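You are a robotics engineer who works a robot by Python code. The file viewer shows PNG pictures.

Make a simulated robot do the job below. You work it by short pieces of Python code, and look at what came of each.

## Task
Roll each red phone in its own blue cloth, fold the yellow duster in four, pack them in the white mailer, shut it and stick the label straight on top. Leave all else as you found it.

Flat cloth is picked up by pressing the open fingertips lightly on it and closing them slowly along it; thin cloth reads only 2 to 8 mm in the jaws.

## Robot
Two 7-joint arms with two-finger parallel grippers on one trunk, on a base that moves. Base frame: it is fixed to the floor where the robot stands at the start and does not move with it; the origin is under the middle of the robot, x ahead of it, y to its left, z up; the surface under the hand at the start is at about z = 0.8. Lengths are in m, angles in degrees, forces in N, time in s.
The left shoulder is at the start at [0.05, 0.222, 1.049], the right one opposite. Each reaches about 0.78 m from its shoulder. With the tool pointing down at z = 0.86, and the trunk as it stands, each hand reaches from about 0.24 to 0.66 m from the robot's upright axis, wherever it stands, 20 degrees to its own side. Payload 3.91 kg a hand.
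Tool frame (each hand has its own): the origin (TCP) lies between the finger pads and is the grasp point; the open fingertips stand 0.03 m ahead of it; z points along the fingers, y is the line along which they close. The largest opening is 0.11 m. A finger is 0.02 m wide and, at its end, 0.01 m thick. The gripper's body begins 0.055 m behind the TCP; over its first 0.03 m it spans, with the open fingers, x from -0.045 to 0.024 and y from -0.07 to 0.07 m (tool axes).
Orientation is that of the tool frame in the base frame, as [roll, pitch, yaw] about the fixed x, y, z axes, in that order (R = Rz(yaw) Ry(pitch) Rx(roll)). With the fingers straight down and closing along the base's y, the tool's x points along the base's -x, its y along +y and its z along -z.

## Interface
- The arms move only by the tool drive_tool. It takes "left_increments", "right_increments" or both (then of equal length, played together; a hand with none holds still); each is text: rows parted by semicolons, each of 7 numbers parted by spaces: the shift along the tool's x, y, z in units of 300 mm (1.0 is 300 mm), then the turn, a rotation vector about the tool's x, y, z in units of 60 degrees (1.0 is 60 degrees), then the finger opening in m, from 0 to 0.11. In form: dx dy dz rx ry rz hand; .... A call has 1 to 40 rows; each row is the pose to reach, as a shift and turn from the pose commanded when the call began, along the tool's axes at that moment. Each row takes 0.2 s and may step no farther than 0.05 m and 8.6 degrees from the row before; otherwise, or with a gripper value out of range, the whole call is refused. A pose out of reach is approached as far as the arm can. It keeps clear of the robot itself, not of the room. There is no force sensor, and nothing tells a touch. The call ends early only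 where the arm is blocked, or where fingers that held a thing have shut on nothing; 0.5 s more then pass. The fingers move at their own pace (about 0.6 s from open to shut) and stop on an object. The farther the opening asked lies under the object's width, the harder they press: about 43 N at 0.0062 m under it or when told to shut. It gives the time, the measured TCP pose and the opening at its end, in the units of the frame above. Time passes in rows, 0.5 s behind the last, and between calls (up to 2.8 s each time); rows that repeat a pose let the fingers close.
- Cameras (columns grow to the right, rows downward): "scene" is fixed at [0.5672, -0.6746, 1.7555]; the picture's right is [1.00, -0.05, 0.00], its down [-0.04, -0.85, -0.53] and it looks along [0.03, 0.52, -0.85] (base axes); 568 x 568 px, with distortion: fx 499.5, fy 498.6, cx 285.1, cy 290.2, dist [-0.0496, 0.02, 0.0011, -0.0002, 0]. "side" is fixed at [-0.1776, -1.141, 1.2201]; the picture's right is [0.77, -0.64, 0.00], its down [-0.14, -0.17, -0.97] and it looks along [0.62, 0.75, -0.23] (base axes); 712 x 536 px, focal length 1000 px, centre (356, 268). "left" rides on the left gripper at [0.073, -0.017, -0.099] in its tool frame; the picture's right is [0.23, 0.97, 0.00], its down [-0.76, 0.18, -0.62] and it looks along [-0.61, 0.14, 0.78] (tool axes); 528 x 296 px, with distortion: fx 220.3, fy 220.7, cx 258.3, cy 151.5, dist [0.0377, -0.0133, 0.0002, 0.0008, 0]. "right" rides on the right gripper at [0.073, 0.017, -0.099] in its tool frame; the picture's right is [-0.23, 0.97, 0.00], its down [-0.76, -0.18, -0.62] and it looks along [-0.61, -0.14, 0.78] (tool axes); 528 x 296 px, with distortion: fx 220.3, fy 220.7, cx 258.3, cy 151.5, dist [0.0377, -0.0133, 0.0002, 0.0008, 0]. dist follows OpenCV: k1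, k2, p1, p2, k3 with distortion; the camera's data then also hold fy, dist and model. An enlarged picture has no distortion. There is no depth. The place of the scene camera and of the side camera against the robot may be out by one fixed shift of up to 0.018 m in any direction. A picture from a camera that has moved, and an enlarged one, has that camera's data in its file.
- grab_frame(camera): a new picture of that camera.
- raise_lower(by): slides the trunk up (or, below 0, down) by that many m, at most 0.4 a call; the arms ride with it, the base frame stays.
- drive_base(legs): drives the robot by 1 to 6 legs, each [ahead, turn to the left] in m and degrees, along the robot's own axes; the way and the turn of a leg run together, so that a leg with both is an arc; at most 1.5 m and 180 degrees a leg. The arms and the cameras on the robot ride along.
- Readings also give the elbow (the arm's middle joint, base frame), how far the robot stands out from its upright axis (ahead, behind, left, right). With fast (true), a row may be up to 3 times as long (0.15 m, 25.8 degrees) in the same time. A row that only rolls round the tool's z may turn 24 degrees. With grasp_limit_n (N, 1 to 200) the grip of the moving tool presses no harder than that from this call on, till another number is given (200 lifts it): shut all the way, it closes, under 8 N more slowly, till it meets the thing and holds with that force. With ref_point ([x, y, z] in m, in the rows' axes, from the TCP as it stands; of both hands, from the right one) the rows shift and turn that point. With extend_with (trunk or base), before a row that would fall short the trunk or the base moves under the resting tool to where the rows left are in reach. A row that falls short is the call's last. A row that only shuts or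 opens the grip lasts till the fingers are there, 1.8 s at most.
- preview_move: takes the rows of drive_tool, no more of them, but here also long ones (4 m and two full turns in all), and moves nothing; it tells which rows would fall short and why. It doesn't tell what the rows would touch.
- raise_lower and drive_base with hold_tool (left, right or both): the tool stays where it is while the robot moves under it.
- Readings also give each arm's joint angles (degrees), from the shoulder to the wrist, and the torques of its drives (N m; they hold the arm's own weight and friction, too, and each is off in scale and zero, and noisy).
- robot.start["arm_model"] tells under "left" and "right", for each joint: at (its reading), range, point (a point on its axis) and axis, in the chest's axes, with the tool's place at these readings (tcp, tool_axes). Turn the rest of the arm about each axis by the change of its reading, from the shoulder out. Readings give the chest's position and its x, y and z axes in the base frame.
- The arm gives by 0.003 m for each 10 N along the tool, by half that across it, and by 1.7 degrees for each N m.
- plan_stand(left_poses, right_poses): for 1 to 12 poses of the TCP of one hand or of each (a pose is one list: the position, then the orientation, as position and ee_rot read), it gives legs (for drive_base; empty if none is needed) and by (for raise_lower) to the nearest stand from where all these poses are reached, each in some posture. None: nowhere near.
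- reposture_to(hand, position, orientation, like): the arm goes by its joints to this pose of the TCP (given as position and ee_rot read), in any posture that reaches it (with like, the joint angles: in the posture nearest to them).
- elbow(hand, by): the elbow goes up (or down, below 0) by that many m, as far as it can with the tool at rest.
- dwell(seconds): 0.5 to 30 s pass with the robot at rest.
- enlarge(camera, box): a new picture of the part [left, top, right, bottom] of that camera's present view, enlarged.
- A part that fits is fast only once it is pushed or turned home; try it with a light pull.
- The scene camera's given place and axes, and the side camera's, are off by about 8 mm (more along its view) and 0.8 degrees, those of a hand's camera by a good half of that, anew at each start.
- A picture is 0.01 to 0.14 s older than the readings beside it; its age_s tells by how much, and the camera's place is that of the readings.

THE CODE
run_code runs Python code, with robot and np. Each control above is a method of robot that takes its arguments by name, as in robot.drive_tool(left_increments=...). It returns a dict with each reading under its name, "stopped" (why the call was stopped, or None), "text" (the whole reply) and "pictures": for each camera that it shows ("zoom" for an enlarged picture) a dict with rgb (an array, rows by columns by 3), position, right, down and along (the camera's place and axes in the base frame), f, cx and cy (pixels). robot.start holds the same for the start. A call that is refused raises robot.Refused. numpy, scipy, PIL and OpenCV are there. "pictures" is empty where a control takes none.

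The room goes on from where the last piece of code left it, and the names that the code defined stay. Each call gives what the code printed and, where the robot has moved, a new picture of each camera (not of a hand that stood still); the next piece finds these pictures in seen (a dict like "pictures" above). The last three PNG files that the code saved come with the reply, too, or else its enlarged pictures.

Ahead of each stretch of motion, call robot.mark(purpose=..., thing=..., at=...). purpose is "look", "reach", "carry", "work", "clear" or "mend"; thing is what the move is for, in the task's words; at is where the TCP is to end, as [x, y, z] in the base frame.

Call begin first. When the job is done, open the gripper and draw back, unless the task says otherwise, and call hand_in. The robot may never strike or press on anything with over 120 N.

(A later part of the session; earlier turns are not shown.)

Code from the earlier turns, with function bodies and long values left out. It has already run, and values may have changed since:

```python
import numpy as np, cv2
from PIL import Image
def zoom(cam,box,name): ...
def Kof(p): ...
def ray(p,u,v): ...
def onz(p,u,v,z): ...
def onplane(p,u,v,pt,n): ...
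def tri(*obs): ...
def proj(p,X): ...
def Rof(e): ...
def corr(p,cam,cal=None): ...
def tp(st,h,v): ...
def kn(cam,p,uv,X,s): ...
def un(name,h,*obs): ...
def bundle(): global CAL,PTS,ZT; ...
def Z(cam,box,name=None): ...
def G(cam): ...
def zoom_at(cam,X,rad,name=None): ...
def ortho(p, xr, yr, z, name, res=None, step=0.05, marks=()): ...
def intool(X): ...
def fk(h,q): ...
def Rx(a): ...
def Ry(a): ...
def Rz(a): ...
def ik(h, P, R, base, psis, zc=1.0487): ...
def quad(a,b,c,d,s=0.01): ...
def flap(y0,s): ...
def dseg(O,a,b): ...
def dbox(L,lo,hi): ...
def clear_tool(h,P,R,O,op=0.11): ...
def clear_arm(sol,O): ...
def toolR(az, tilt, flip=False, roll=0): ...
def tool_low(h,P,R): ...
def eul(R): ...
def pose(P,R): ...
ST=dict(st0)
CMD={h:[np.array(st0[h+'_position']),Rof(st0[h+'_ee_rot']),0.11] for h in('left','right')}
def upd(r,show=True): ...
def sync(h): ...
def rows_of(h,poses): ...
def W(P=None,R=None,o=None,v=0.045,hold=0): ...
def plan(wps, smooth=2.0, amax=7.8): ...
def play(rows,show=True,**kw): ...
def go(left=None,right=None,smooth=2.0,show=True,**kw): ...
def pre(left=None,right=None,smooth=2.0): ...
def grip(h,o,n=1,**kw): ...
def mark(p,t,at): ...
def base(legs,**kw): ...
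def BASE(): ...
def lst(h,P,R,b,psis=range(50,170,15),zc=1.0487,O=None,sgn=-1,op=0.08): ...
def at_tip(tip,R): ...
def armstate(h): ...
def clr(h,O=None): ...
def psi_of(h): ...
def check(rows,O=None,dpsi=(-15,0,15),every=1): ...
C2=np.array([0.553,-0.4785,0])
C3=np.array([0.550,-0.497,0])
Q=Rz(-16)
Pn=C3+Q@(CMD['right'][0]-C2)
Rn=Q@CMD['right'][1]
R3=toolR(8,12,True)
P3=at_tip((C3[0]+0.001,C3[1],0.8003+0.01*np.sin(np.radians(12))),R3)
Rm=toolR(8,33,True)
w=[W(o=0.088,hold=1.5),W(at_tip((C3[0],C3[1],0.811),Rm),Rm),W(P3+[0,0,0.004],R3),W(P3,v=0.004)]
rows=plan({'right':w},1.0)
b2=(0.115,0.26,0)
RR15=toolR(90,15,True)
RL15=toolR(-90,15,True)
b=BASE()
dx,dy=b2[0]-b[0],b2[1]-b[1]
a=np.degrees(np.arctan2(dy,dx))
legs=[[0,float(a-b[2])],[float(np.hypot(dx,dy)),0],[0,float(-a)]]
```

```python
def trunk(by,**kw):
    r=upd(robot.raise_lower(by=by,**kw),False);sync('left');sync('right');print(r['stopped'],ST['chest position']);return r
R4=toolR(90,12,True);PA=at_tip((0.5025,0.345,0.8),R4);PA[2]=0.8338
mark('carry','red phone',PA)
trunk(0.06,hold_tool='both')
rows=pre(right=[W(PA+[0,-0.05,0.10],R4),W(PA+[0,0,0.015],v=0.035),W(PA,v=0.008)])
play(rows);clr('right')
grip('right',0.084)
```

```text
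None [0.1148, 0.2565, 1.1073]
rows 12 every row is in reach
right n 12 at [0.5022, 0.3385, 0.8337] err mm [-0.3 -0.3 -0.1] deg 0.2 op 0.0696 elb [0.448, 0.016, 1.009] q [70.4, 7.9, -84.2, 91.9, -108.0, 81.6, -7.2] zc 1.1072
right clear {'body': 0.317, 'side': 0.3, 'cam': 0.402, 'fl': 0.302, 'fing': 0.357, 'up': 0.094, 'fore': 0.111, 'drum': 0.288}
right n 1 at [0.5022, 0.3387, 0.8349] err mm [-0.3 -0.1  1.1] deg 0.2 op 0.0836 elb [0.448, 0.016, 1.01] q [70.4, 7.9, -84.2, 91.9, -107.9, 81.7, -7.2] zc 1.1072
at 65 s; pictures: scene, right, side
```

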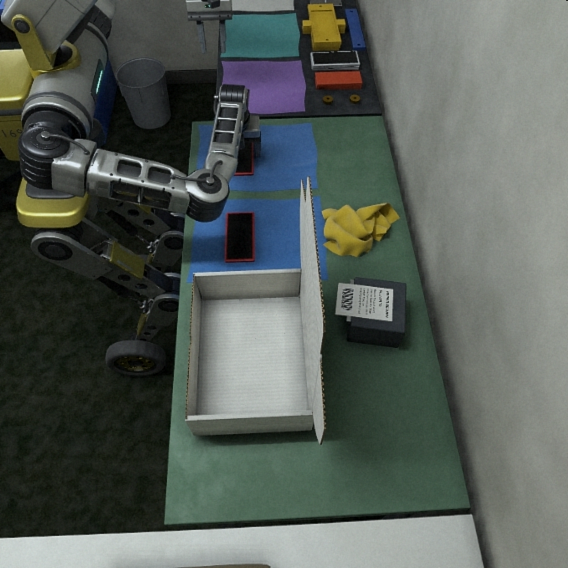

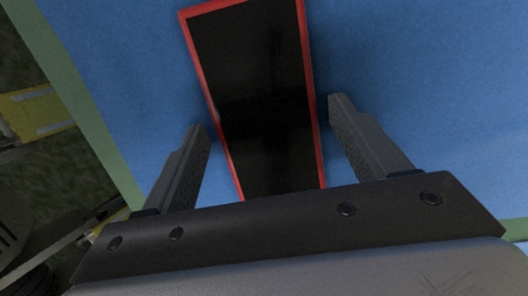

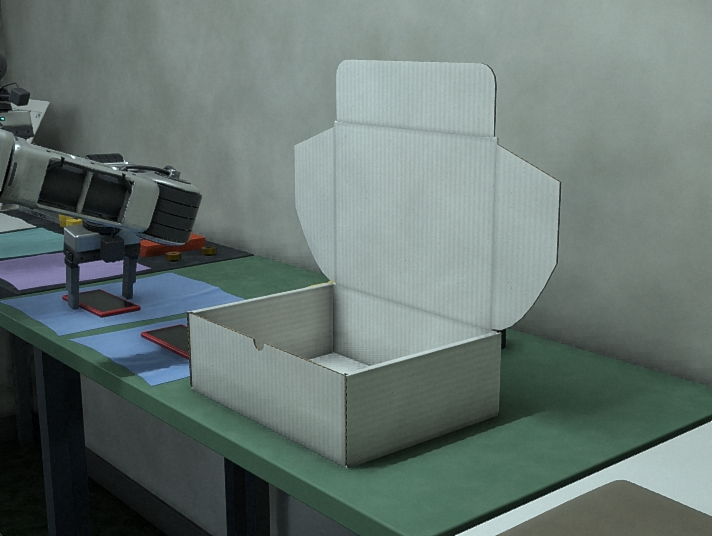

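```python
RP={'right':toolR(90,10,True),'left':toolR(-90,10,True)}
def pinchP(h,x,y,z,R=None):
    # pose whose lowest fingertip corner is at height z, tip centre over (x,y)
    R=RP[h] if R is None else R
    return at_tip((x,y,z+0.01*abs(R[2,0])),R)
PR_=pinchP('right',0.407,0.254,0.818);PL_=pinchP('left',0.410,0.437,0.818)
rows=pre(right=[W(PA+[0,0,0.03],v=0.02),W(PR_+[0.01,0.01,0.018],RP['right'],0.03),W(PR_,v=0.02)],
         left=[W((0.43,0.53,0.96)),W(PL_+[0,0.02,0.03],RP['left'],0.03),W(PL_,v=0.02)])
mark('reach','blue cloth',PR_)
play(rows);clr('right')
ortho(G('right'),(0.34,0.56),(0.2,0.5),0.801,'o1.png',step=0.02);ortho(G('left'),(0.34,0.56),(0.2,0.5),0.801,'o2.png',step=0.02)
```

```text
rows 8 every row is in reach
left n 8 at [0.4096, 0.4423, 0.8503] err mm [-0.4  0.1  1. ] deg 0.3 op 0.0318 elb [0.319, 0.732, 1.1341] q [103.3, 60.8, -122.3, 136.0, -97.7, 61.3, -16.2] zc 1.1078
right n 8 at [0.4069, 0.2487, 0.8493] err mm [-0.1 -0.1  0. ] deg 0.2 op 0.0356 elb [0.427, -0.071, 1.0091] q [68.8, 25.0, -85.6, 124.3, -110.1, 86.9, 8.0] zc 1.1078
right clear {'body': 0.274, 'side': 0.272, 'cam': 0.363, 'fl': 0.287, 'fing': 0.324, 'up': 0.049, 'fore': 0.066, 'drum': 0.272}
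at 67 s; pictures: scene, right, left, side, o1.png, o2.png
```

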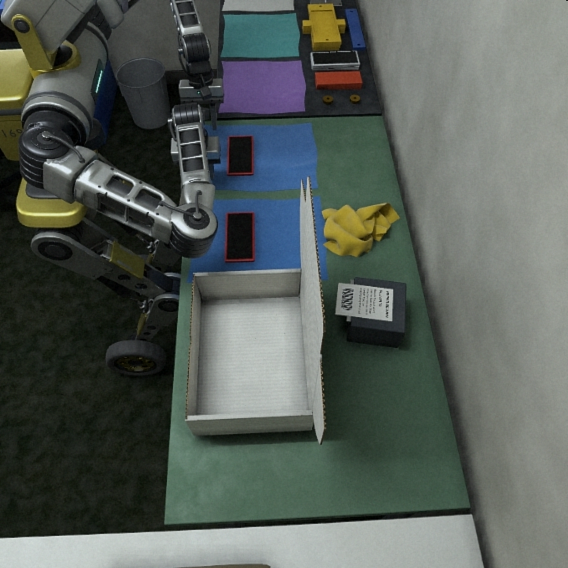

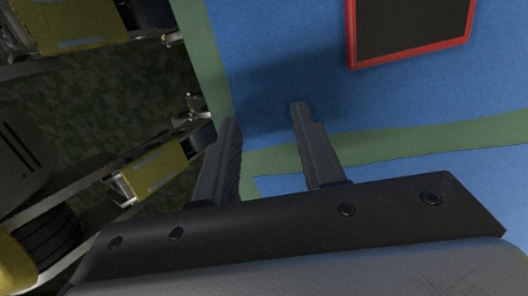

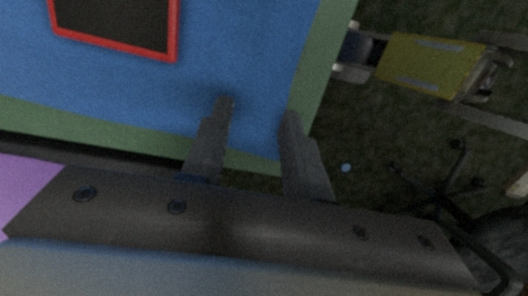

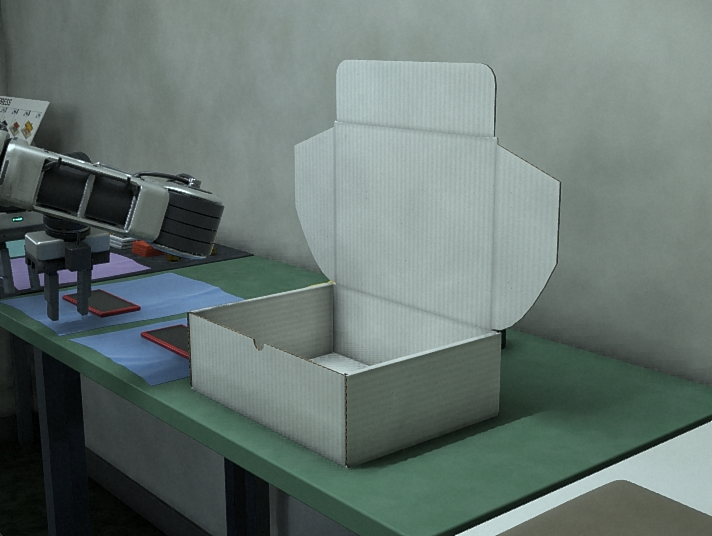

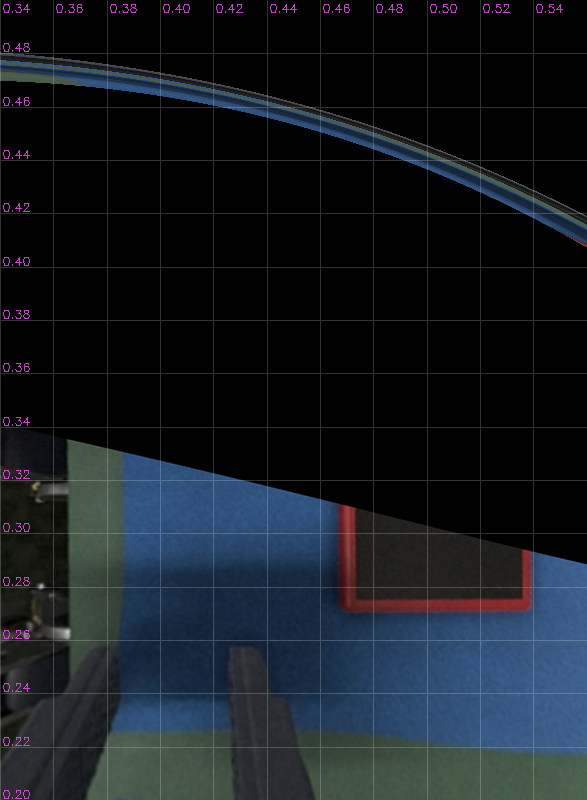

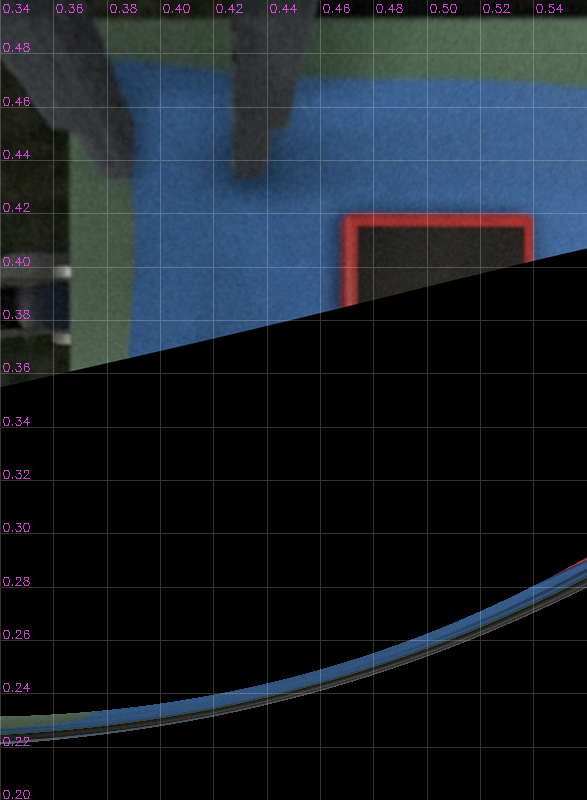

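```python
PR_=pinchP('right',0.409,0.254,0.7992);PL_=pinchP('left',0.414,0.437,0.7992)
mark('reach','blue cloth',PR_)
go(right=[W(PR_+[0,0,0.005],v=0.012),W(PR_,v=0.003)],left=[W(PL_+[0,0,0.005],v=0.012),W(PL_,v=0.003)],smooth=1.0,grasp_limit_n=25)
print(ST['left_joint torques'],ST['right_joint torques'])
k1=zoom_at('side',(0.42,0.30,0.81),0.07,'k1.png')
```

```text
left n 4 at [0.4139, 0.4421, 0.8324] err mm [-0.1 -0.1  1.9] deg 0.2 op 0.0288 elb [0.325, 0.729, 1.127] q [100.3, 59.5, -123.1, 133.9, -100.5, 59.3, -16.2] zc 1.1079
right n 4 at [0.4088, 0.2484, 0.8323] err mm [-0.2 -0.4  1.8] deg 0.1 op 0.0304 elb [0.424, -0.072, 1.001] q [67.1, 25.3, -87.2, 123.0, -112.5, 85.2, 6.7] zc 1.1079
[7.44, -1.05, 4.18, 0.08, 0.15, -0.09, 0.09] [9.4, -0.65, 3.99, -0.16, -0.25, 0.16, 0.17]
at 68 s; pictures: scene, right, left, side, k1.png
```

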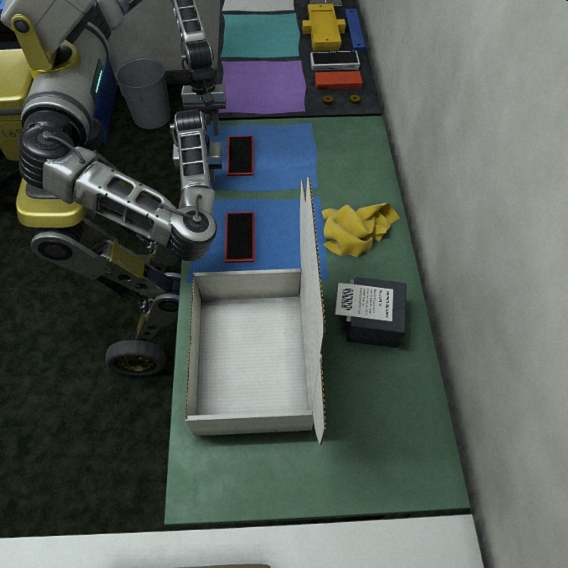

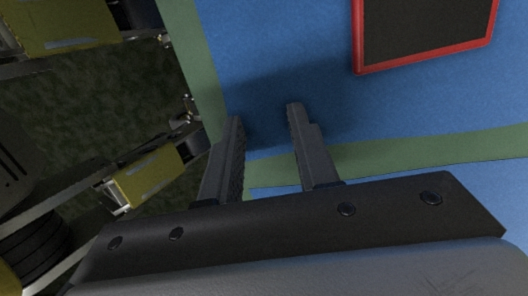

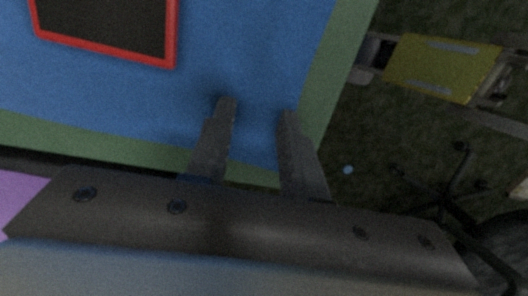

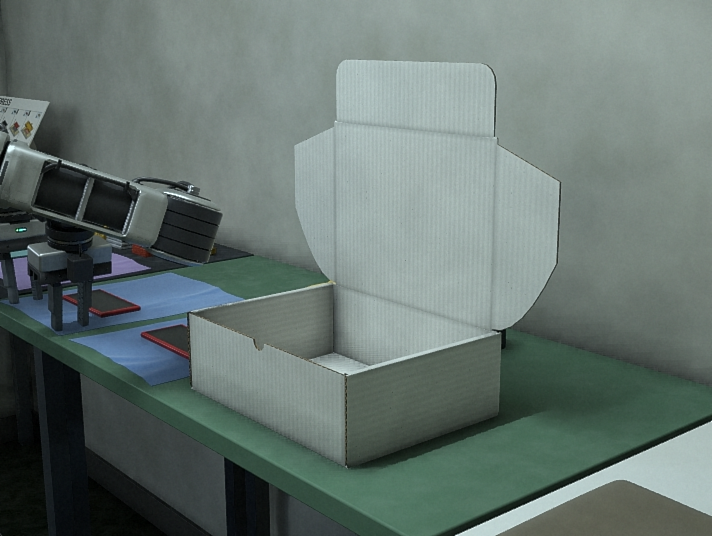

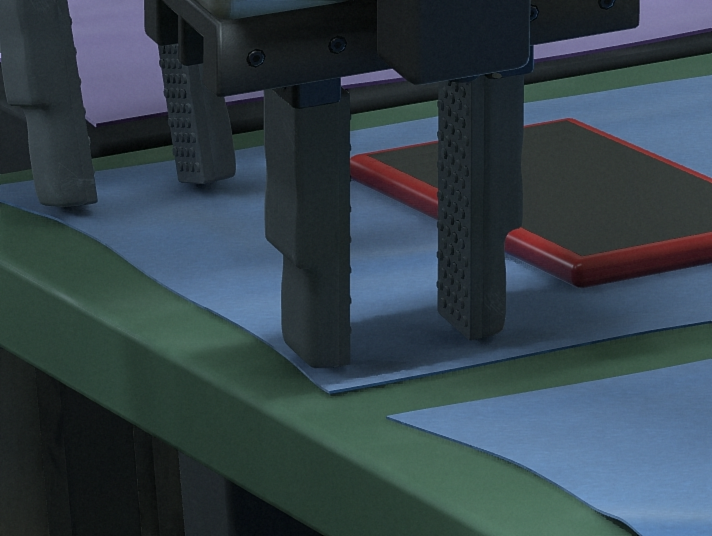

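```python
def close_slow(hs,shift,steps=(0.025,0.020,0.015,0.010,0.005,0.0,0.0,0.0),**kw):
    rows={}
    for h in hs:
        P,R,o=CMD[h];s=np.array(shift[h] if isinstance(shift,dict) else shift,float)
        rows[h]=[(P+s*min(1,(o-(steps[i-1] if i else o))/o),R,v) for i,v in enumerate(steps)]
    return play(rows,**kw)
mark('work','blue cloth',PR_+[0.012,0,0])
close_slow(['left','right'],(0.012,0,0))
k1=zoom_at('side',(0.43,0.30,0.81),0.07,'k1.png')
```

```text
left n 8 at [0.4256, 0.4419, 0.8323] err mm [-0.4 -0.3  1.8] deg 0.4 op 0.0016 elb [0.331, 0.725, 1.127] q [100.1, 58.3, -122.3, 131.6, -99.2, 59.4, -17.5] zc 1.1078
right n 8 at [0.4205, 0.2489, 0.8323] err mm [-0.5  0.1  1.8] deg 0.3 op 0.0016 elb [0.424, -0.073, 1.003] q [67.4, 25.5, -86.6, 120.7, -111.4, 84.4, 4.2] zc 1.1078
at 70 s; pictures: scene, right, left, side, k1.png
```

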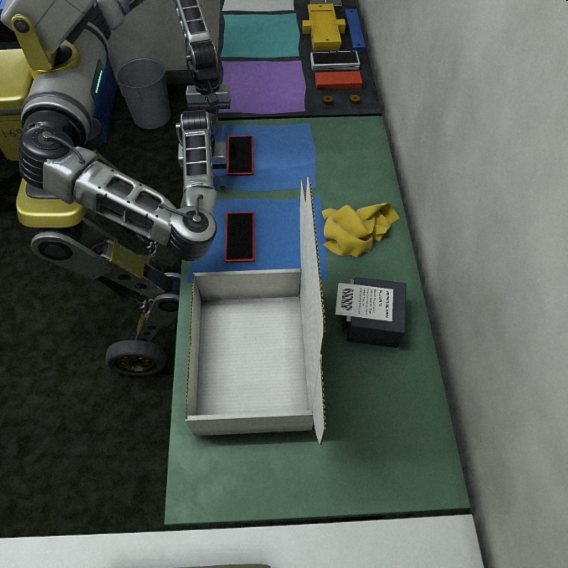

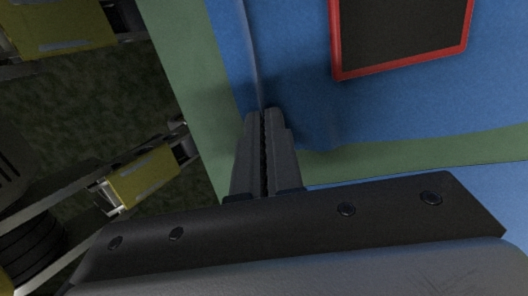

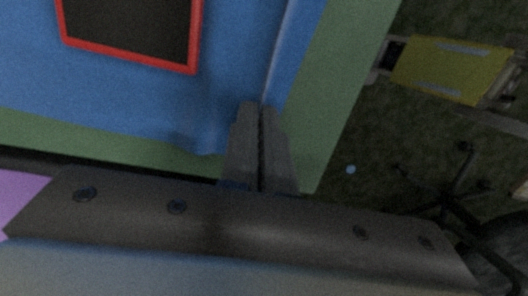

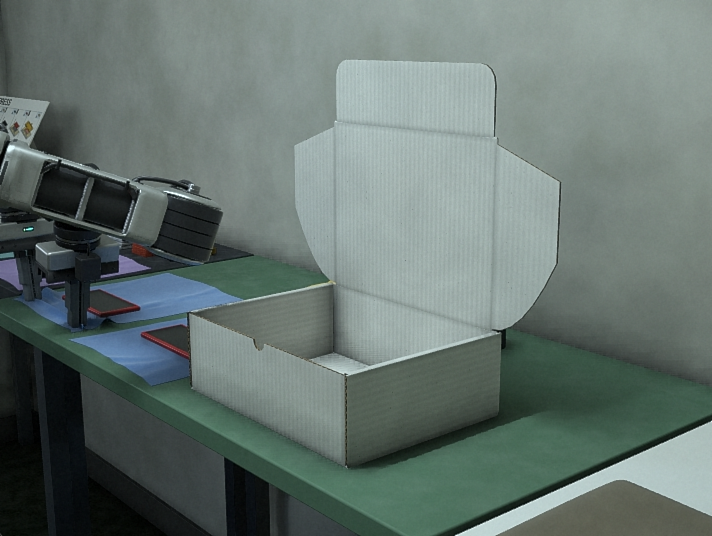

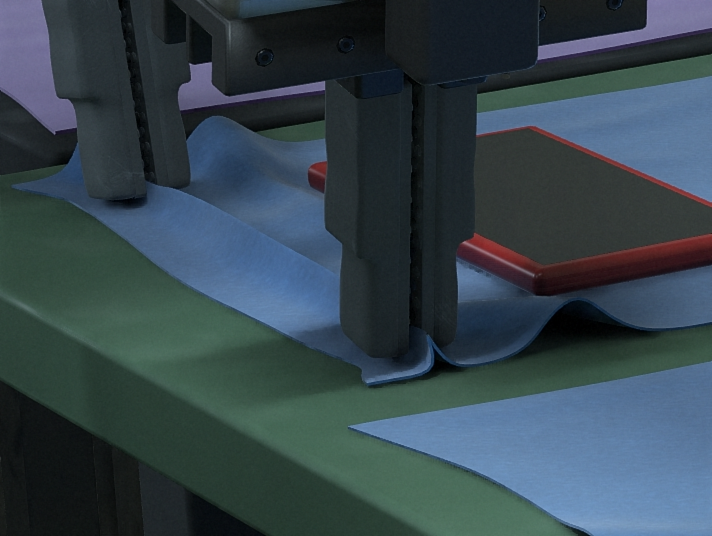

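```python
def both(pts,ys,dxl=0.0,v=0.02,o=None):
    return dict(right=[W(pinchP('right',x,ys[0],z),v=v,o=o) for x,z in pts],left=[W(pinchP('left',x+dxl,ys[1],z),v=v,o=o) for x,z in pts])
yA=(0.254,0.437)
mark('work','blue cloth',pinchP('right',0.512,0.254,0.816))
go(**both([(0.425,0.818),(0.445,0.842),(0.472,0.850),(0.497,0.839),(0.511,0.817)],yA,0.002,v=0.016),smooth=1.5)
k1=zoom_at('side',(0.50,0.30,0.81),0.07,'k1.png')
```

```text
left n 10 at [0.5131, 0.4423, 0.8488] err mm [0.1 0.1 0.5] deg 0.4 op 0.0016 elb [0.362, 0.7, 1.136] q [100.5, 50.7, -117.3, 112.9, -86.0, 61.2, -31.6] zc 1.1082
right n 10 at [0.511, 0.2486, 0.8483] err mm [ 0.  -0.2  0. ] deg 0.4 op 0.0016 elb [0.435, -0.063, 1.021] q [71.4, 23.4, -82.2, 103.0, -104.3, 83.9, -11.8] zc 1.1082
at 73 s; pictures: scene, right, left, side, k1.png
```

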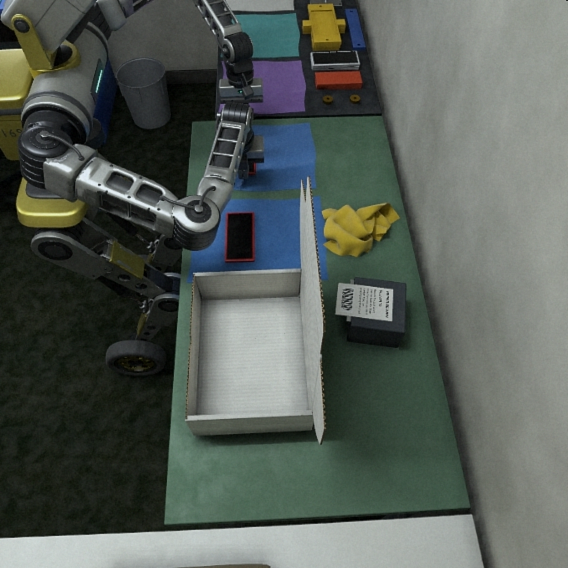

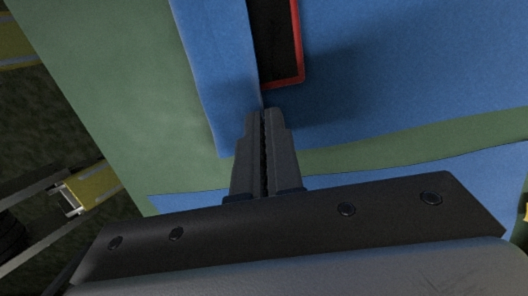

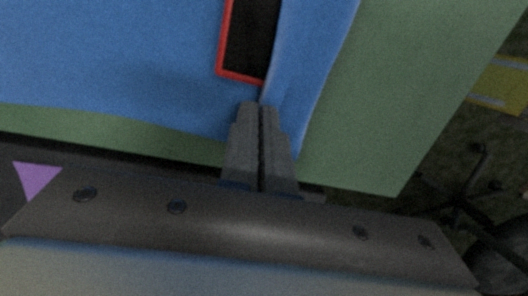

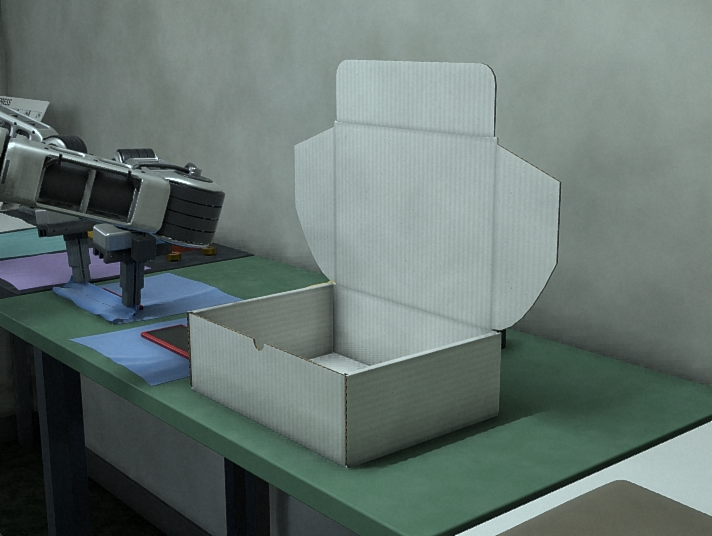

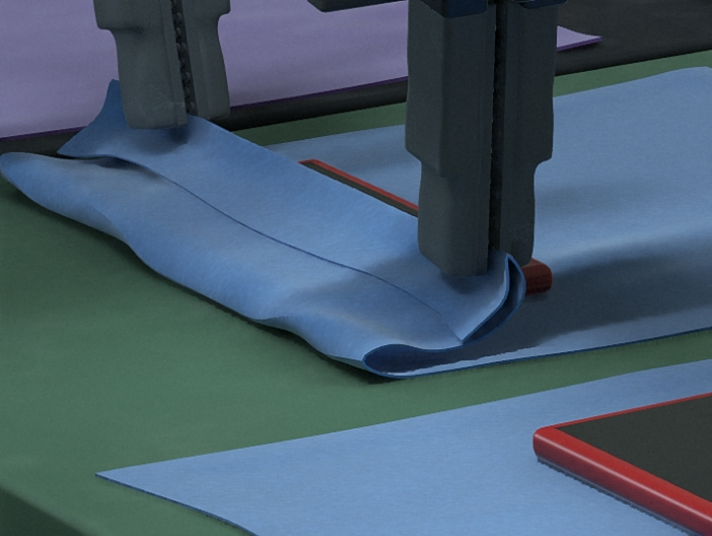

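```python
def bothW(items,ys,dxl=0.0):
    return dict(right=[W(pinchP('right',x,ys[0],z),v=v,o=o,hold=hd) for x,z,o,v,hd in items],left=[W(pinchP('left',x+dxl,ys[1],z),v=v,o=o,hold=hd) for x,z,o,v,hd in items])
mark('work','blue cloth',pinchP('right',0.575,0.254,0.807))
go(**bothW([(0.516,0.807,0.0,0.008,0),(0.520,0.8045,0.024,0.008,3),(0.575,0.8045,0.03,0.012,0),(0.60,0.84,0.03,0.025,0)],yA,0.002),smooth=1.0)
k1=zoom_at('side',(0.51,0.32,0.81),0.08,'k1.png')
```

```text
left n 12 at [0.6022, 0.4429, 0.8727] err mm [0.2 0.7 1.4] deg 0.2 op 0.0296 elb [0.396, 0.662, 1.138] q [99.2, 40.9, -112.5, 90.0, -75.1, 66.7, -46.4] zc 1.1077
right n 12 at [0.5991, 0.249, 0.8718] err mm [-0.9  0.2  0.5] deg 0.3 op 0.029 elb [0.45, -0.031, 1.042] q [76.3, 17.1, -79.4, 81.1, -99.4, 85.1, -27.4] zc 1.1077
at 76 s; pictures: scene, right, left, side, k1.png
```

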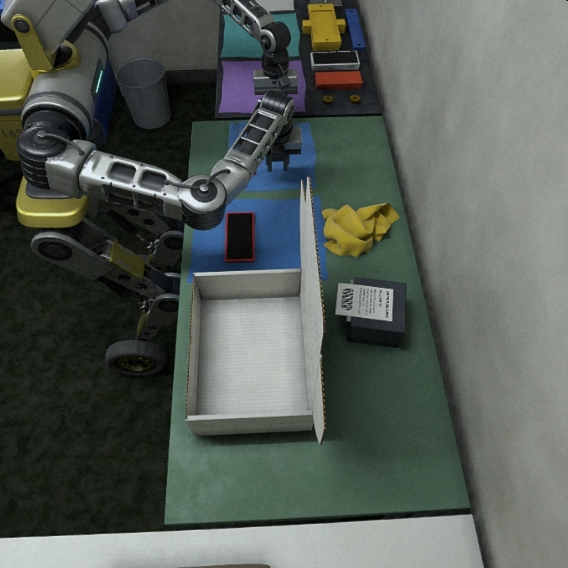

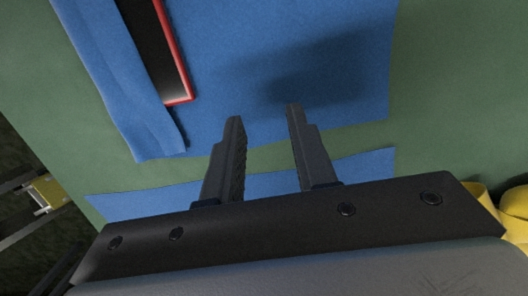

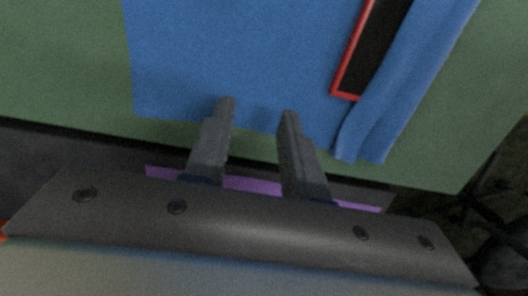

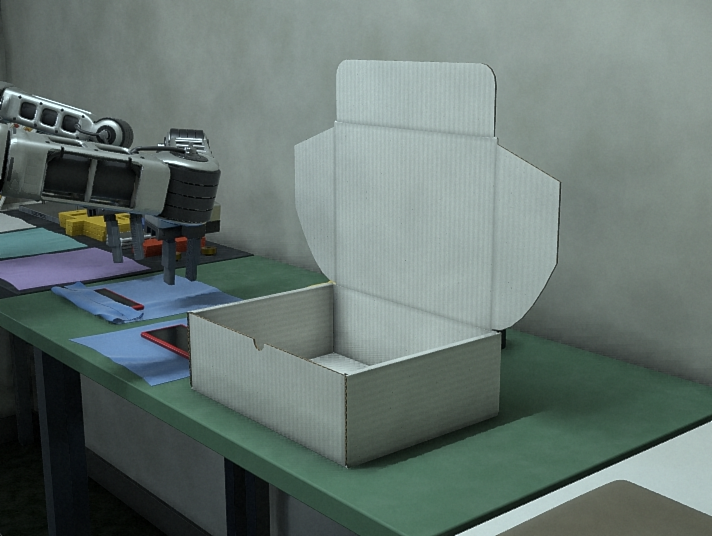

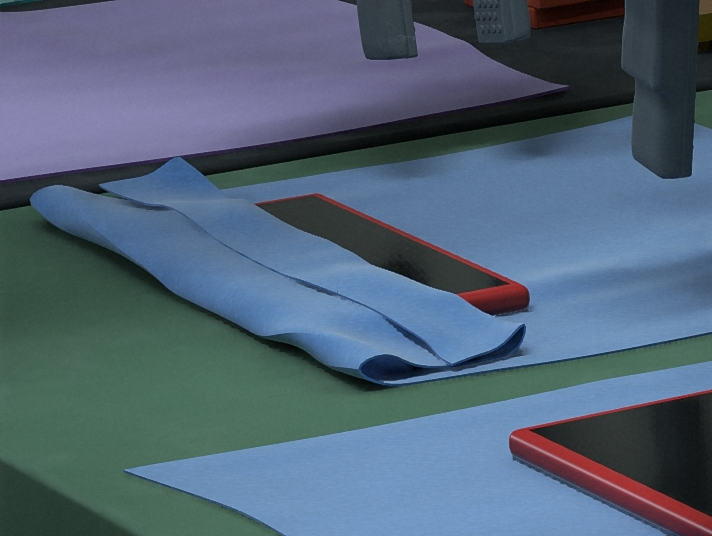

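```python
def ortho2(xr,yr,z,name,cams=('right','left'),step=0.02,res=None):
    ims=[ortho(G(c),xr,yr,z,None,step=step,res=res) for c in cams];Image.fromarray(np.hstack(ims)).save(name)
_old_proj=proj
def proj(p,X):
    uv=_old_proj(p,X)
    if p.get('dist',None) is not None:
        D=np.atleast_2d(np.array(X,float))-p['position'];a=D@p['along'];r=np.hypot(D@p['right'],D@p['down'])/np.maximum(a,1e-6);uv[r>1.7]=-10
    return uv
ortho2((0.44,0.74),(0.18,0.52),0.801,'o1.png',res=0.0006)
```

```text
at 76 s; pictures: o1.png
```

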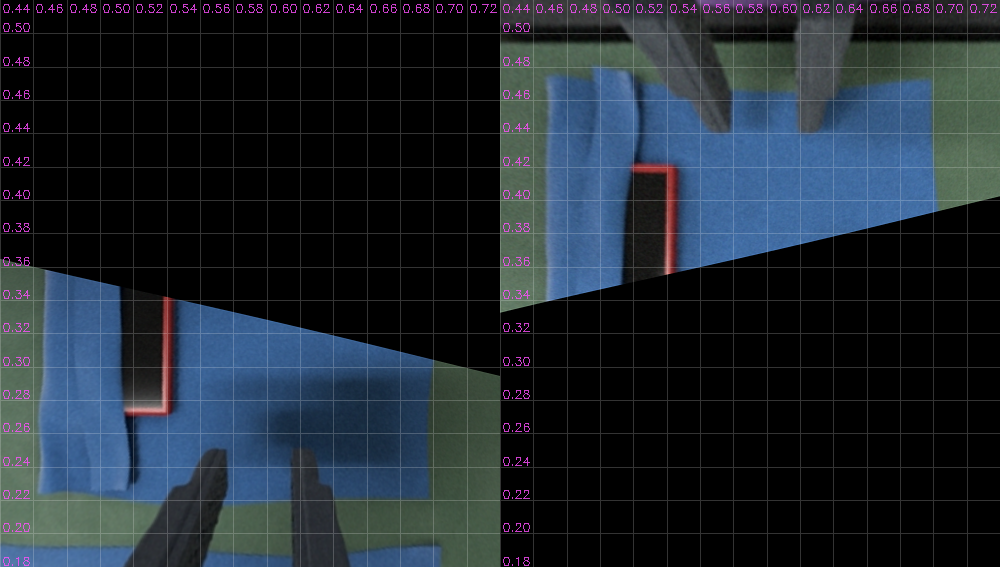

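```python
PR_=pinchP('right',0.679,0.254,0.7992);PL_=pinchP('left',0.681,0.437,0.7992)
mark('reach','blue cloth',PR_)
rows=pre(right=[W(PR_+[-0.003,0,0.018],o=0.029,v=0.035),W(PR_+[0,0,0.004],v=0.012),W(PR_,v=0.003)],left=[W(PL_+[-0.003,0,0.018],o=0.029,v=0.035),W(PL_+[0,0,0.004],v=0.012),W(PL_,v=0.003)],smooth=1.0)
play(rows);clr('right')
close_slow(['left','right'],(-0.006,0,0),steps=(0.024,0.019,0.014,0.009,0.004,0.0,0.0,0.0))
k1=zoom_at('side',(0.67,0.32,0.81),0.07,'k1.png')
```

```text
rows 6 every row is in reach
left n 6 at [0.6813, 0.4425, 0.8323] err mm [0.3 0.3 1.8] deg 0.1 op 0.0296 elb [0.435, 0.602, 1.099] q [89.6, 27.4, -109.0, 60.3, -71.2, 68.2, -62.0] zc 1.1078
right n 6 at [0.6788, 0.2486, 0.8324] err mm [-0.2 -0.2  1.9] deg 0.3 op 0.029 elb [0.457, 0.031, 1.039] q [75.9, 5.0, -79.9, 48.8, -99.0, 80.1, -47.5] zc 1.1078
right clear {'body': 0.226, 'side': 0.193, 'cam': 0.304, 'fl': 0.192, 'fing': 0.264, 'up': 0.126, 'fore': 0.107, 'drum': 0.175}
left n 8 at [0.6749, 0.443, 0.8322] err mm [-0.1  0.8  1.7] deg 0.1 op 0.0016 elb [0.432, 0.608, 1.101] q [90.0, 28.8, -109.4, 63.2, -71.9, 67.5, -60.4] zc 1.1077
right n 8 at [0.6729, 0.2488, 0.8324] err mm [-0.1  0.   1.9] deg 0.5 op 0.0016 elb [0.456, 0.025, 1.037] q [75.6, 6.2, -80.2, 51.8, -99.3, 80.2, -45.7] zc 1.1077
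at 79 s; pictures: scene, right, left, side, k1.png
```

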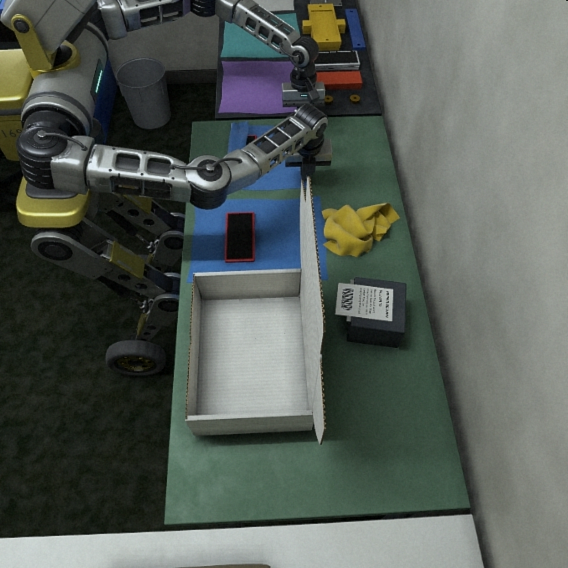

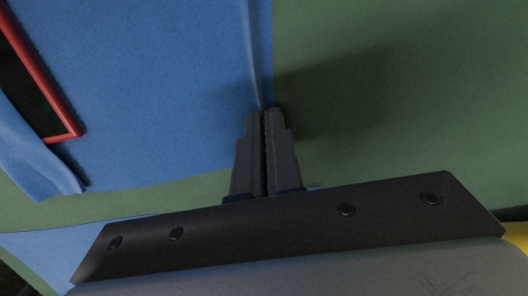

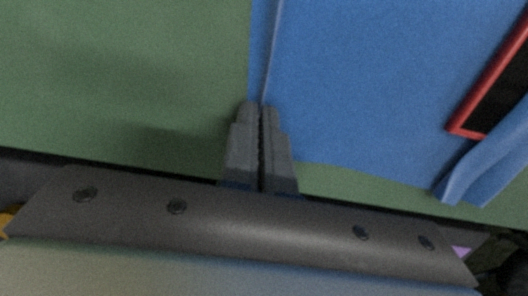

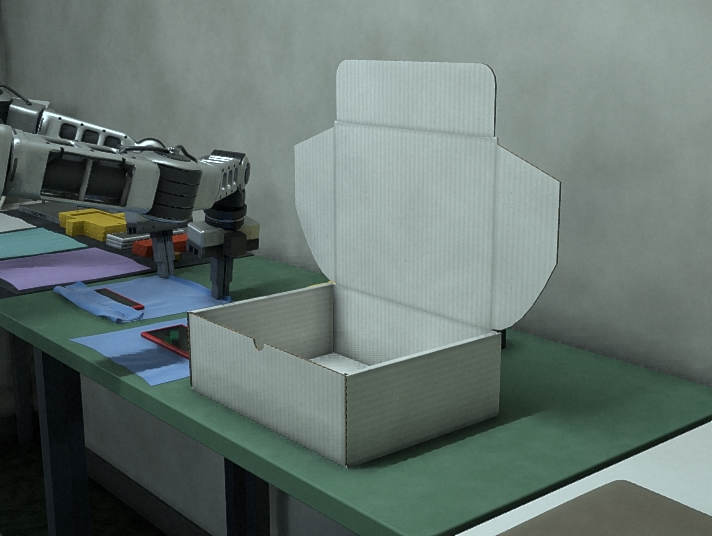

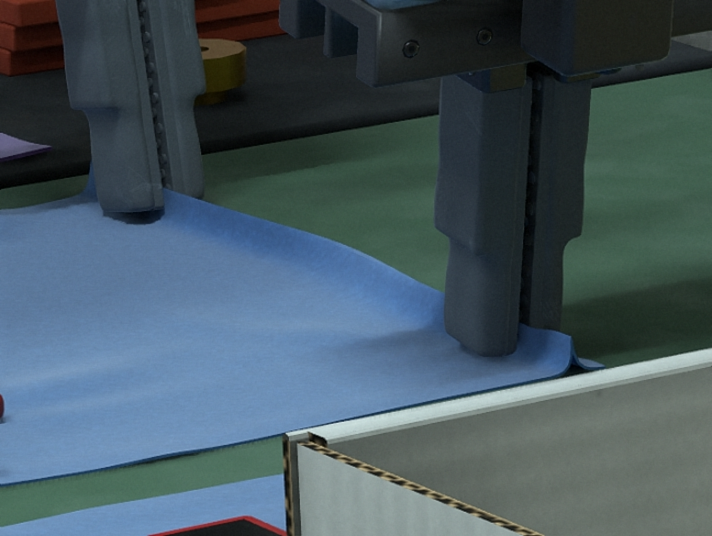

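```python
arc=[(0.545+0.126*np.cos(np.radians(a)),0.802+0.126*np.sin(np.radians(a))) for a in(18,40,65,90)]+[(0.544+0.117*np.cos(np.radians(a)),0.811+0.117*np.sin(np.radians(a))) for a in(115,140,160,176)]
mark('work','blue cloth',pinchP('right',0.43,0.254,0.806))
go(**both(arc+[(0.429,0.807)],yA,0.002,v=0.03),smooth=1.5);clr('right')
k1=zoom_at('side',(0.49,0.32,0.81),0.08,'k1.png')
```

```text
left n 15 at [0.4306, 0.4425, 0.8387] err mm [-0.4  0.3  0.4] deg 0.1 op 0.0016 elb [0.33, 0.725, 1.13] q [100.9, 58.5, -121.4, 130.9, -97.1, 60.2, -19.1] zc 1.1076
right n 15 at [0.429, 0.2489, 0.8386] err mm [-0.   0.1  0.3] deg 0.2 op 0.0016 elb [0.427, -0.073, 1.01] q [69.1, 25.4, -86.4, 119.6, -109.6, 84.4, 3.3] zc 1.1076
right clear {'body': 0.264, 'side': 0.269, 'cam': 0.352, 'fl': 0.271, 'fing': 0.324, 'up': 0.049, 'fore': 0.066, 'drum': 0.255}
at 83 s; pictures: scene, right, left, side, k1.png
```

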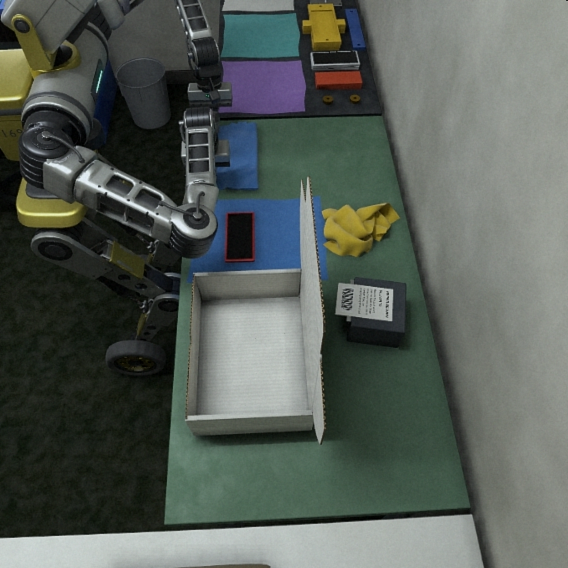

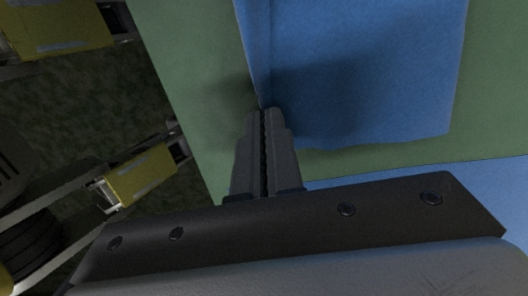

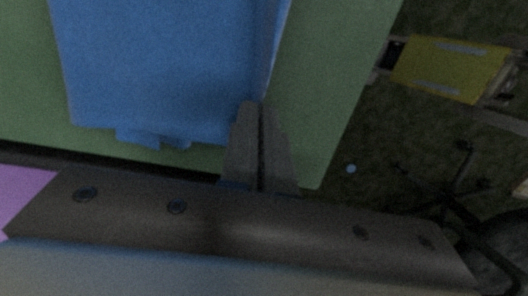

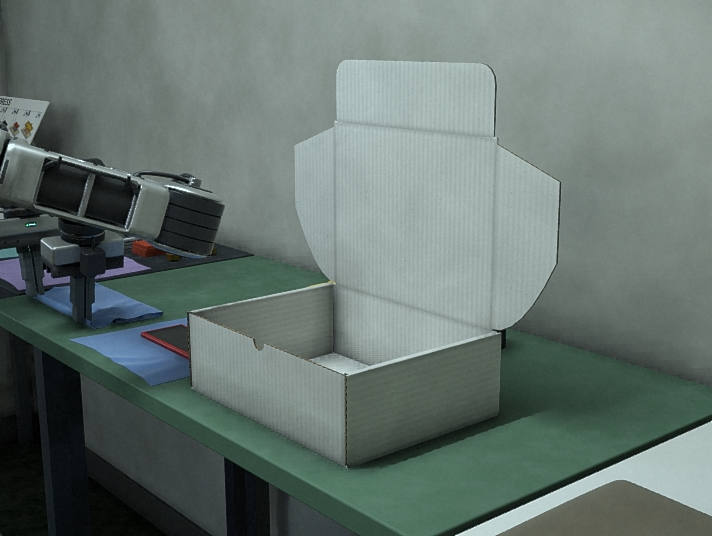

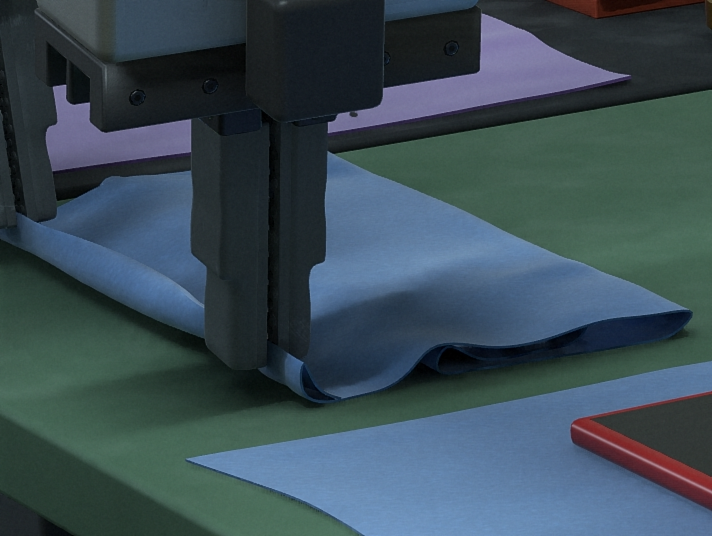

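```python
RLv=toolR(-90,3,True)
PLg=pinchP('left',0.507,0.346,0.8012,RLv)
mark('clear','blue cloth',PLg+[0,0,0.035])
go(right=[W(CMD['right'][0]+[-0.004,0,0],o=0.022,hold=3),W(CMD['right'][0]+[-0.008,0,0.035],v=0.025),W(pinchP('right',0.48,0.10,0.87),o=0.08),W(pinchP('right',0.50,0.07,0.87),o=0.10)],
   left=[W(CMD['left'][0]+[-0.004,0,0],o=0.022,hold=3),W(CMD['left'][0]+[-0.008,0,0.035],v=0.025),W(PLg+[-0.01,0.02,0.05],RLv,0.09),W(PLg+[0,0,0.035],o=0.102)],smooth=1.5,grasp_limit_n=200)
ortho2((0.38,0.62),(0.18,0.52),0.806,'o1.png',cams=('left','scene'),res=0.0006)
k1=zoom_at('side',(0.49,0.32,0.81),0.08,'k1.png')
```

```text
left n 11 at [0.5073, 0.3481, 0.8674] err mm [0.3 0.5 0.7] deg 0.2 op 0.1016 elb [0.424, 0.617, 1.153] q [101.3, 30.5, -113.3, 110.0, -86.0, 67.6, -13.7] zc 1.1085
right n 11 at [0.5, 0.064, 0.902] err mm [ 0.  -0.8  0.7] deg 0.3 op 0.1004 elb [0.336, -0.207, 1.064] q [73.3, 58.2, -74.2, 118.5, -91.8, 86.5, -30.7] zc 1.1085
at 85 s; pictures: scene, right, left, side, o1.png, k1.png
```

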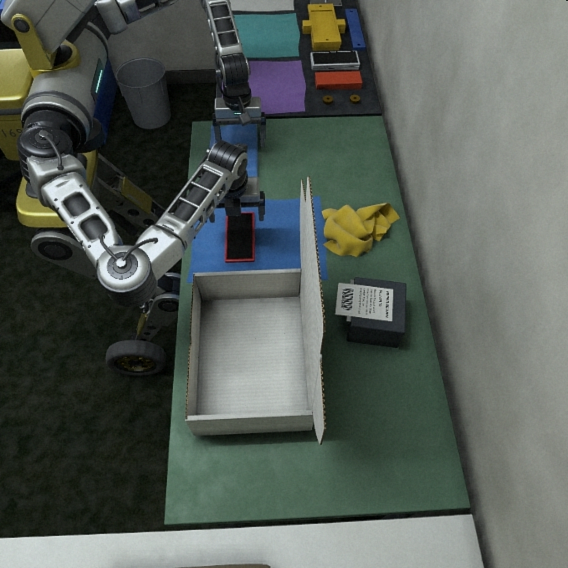

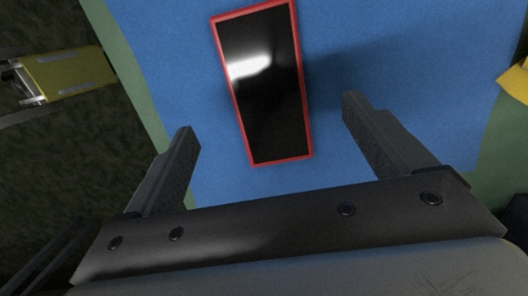

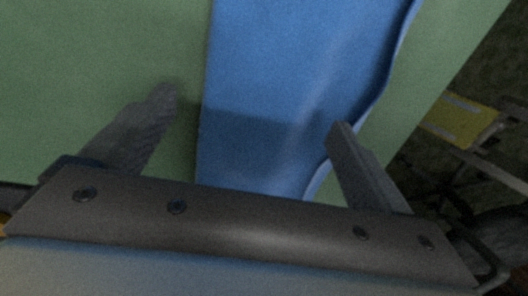

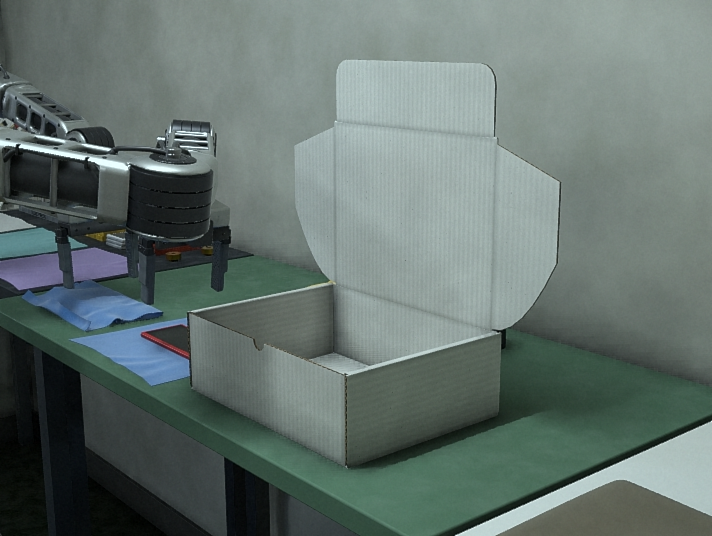

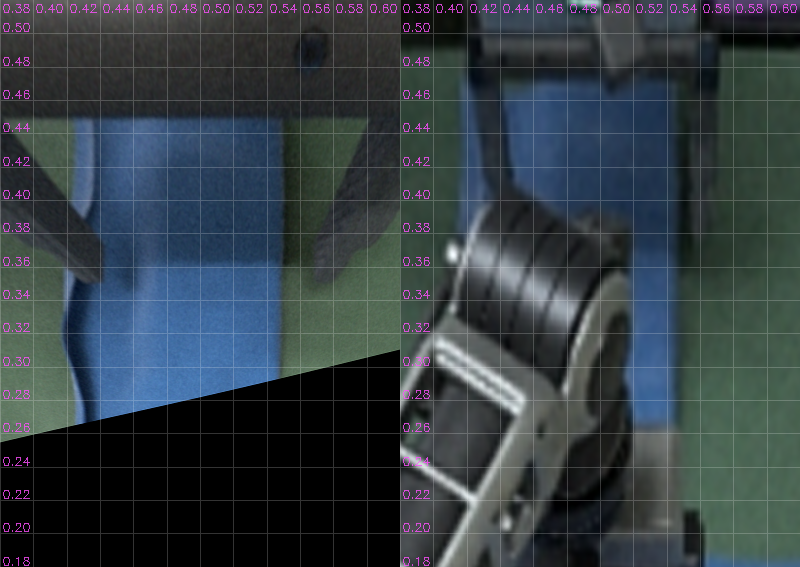

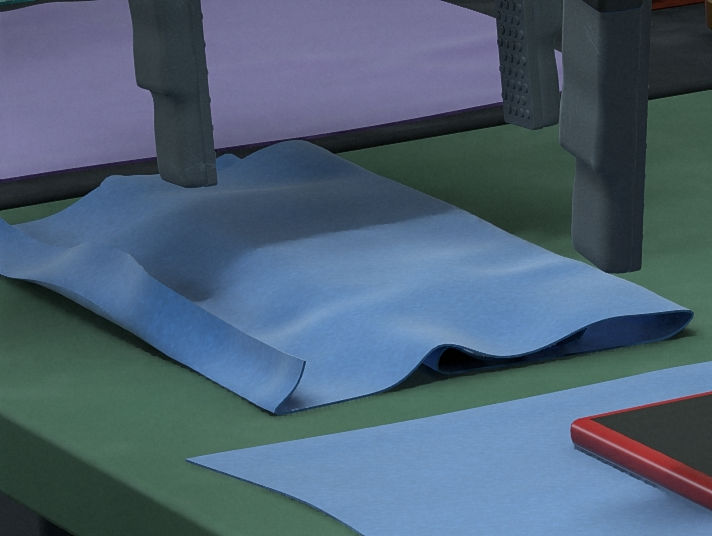

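```python
PLg=pinchP('left',0.5095,0.346,0.8008,RLv)
mark('reach','red phone in its blue cloth',PLg)
go(left=[W(PLg+[0,0,0.008],v=0.018),W(PLg,v=0.005)],smooth=1.0)
play({'left':[(PLg,RLv,0.092),(PLg,RLv,0.082)]},show=False)
grip('left',0.0,grasp_limit_n=30)
k1=zoom_at('side',(0.50,0.34,0.81),0.08,'k1.png')
```

```text
left n 5 at [0.5097, 0.3478, 0.8321] err mm [0.2 0.2 0.8] deg 0.3 op 0.1016 elb [0.429, 0.61, 1.137] q [98.1, 28.9, -116.5, 107.9, -89.4, 63.6, -13.4] zc 1.1078
left n 1 at [0.5094, 0.3479, 0.8324] err mm [-0.1  0.3  1.1] deg 0.2 op 0.072 elb [0.429, 0.61, 1.137] q [98.1, 28.9, -116.4, 107.8, -89.1, 63.7, -13.6] zc 1.1078
at 89 s; pictures: scene, left, side, k1.png
```

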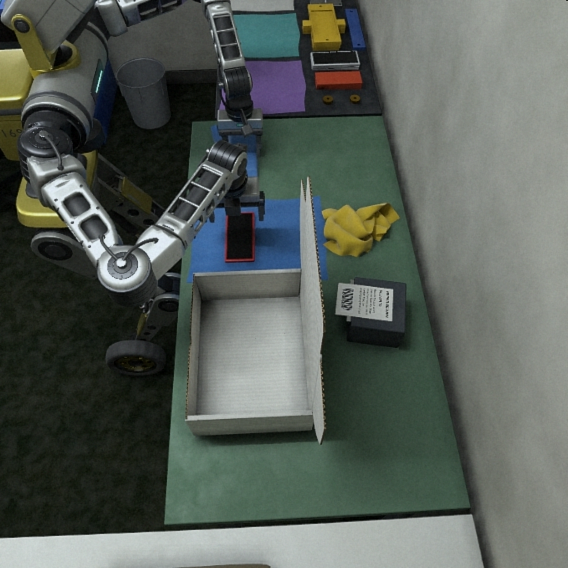

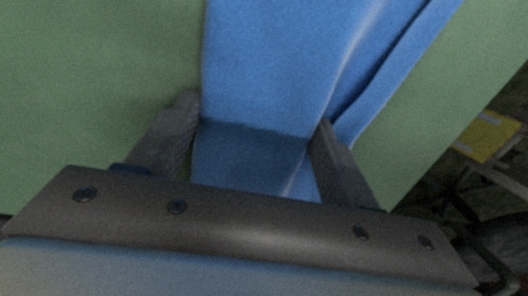

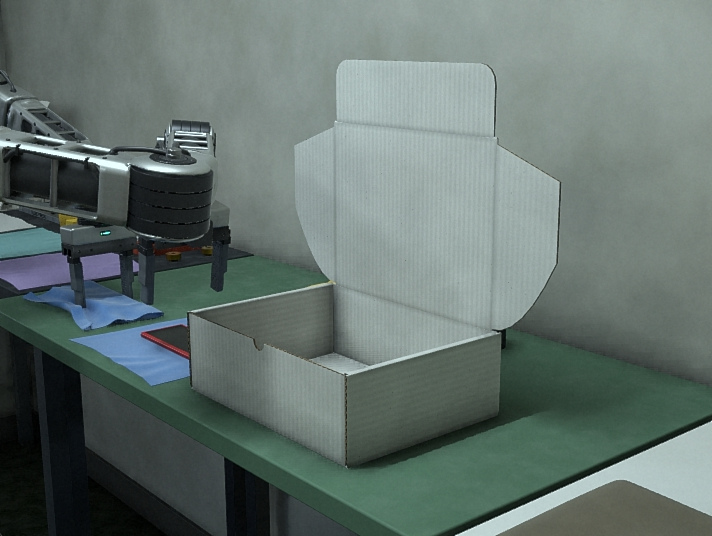

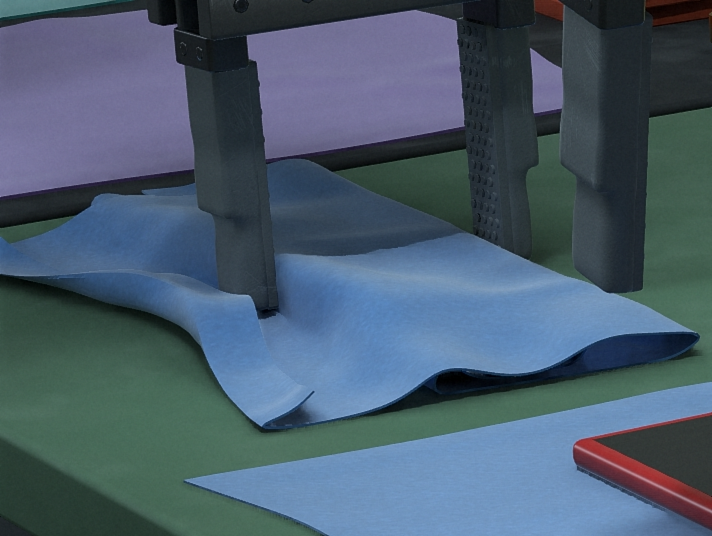

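```python
RL0=toolR(0,3,True)
mark('carry','red phone in its blue cloth',(0.52,0.44,0.834))
go(left=[W(PLg+[0,0,0.02],v=0.012),W(PLg+[0,0.02,0.065],toolR(-75,3,True),v=0.03),W(pinchP('left',0.52,0.48,0.862,RL0),RL0)],smooth=1.5)
k1=zoom_at('side',(0.52,0.46,0.84),0.11,'k1.png');k2=zoom_at('scene',(0.52,0.46,0.84),0.15,'k2.png')
```

```text
left n 15 at [0.5182, 0.4806, 0.893] err mm [-0.2  0.6  0.5] deg 0.3 op 0.072 elb [0.348, 0.704, 1.169] q [111.1, 51.9, -120.8, 115.7, -87.1, 70.7, 59.9] zc 1.1081
at 93 s; pictures: scene, left, side, k1.png, k2.png
```

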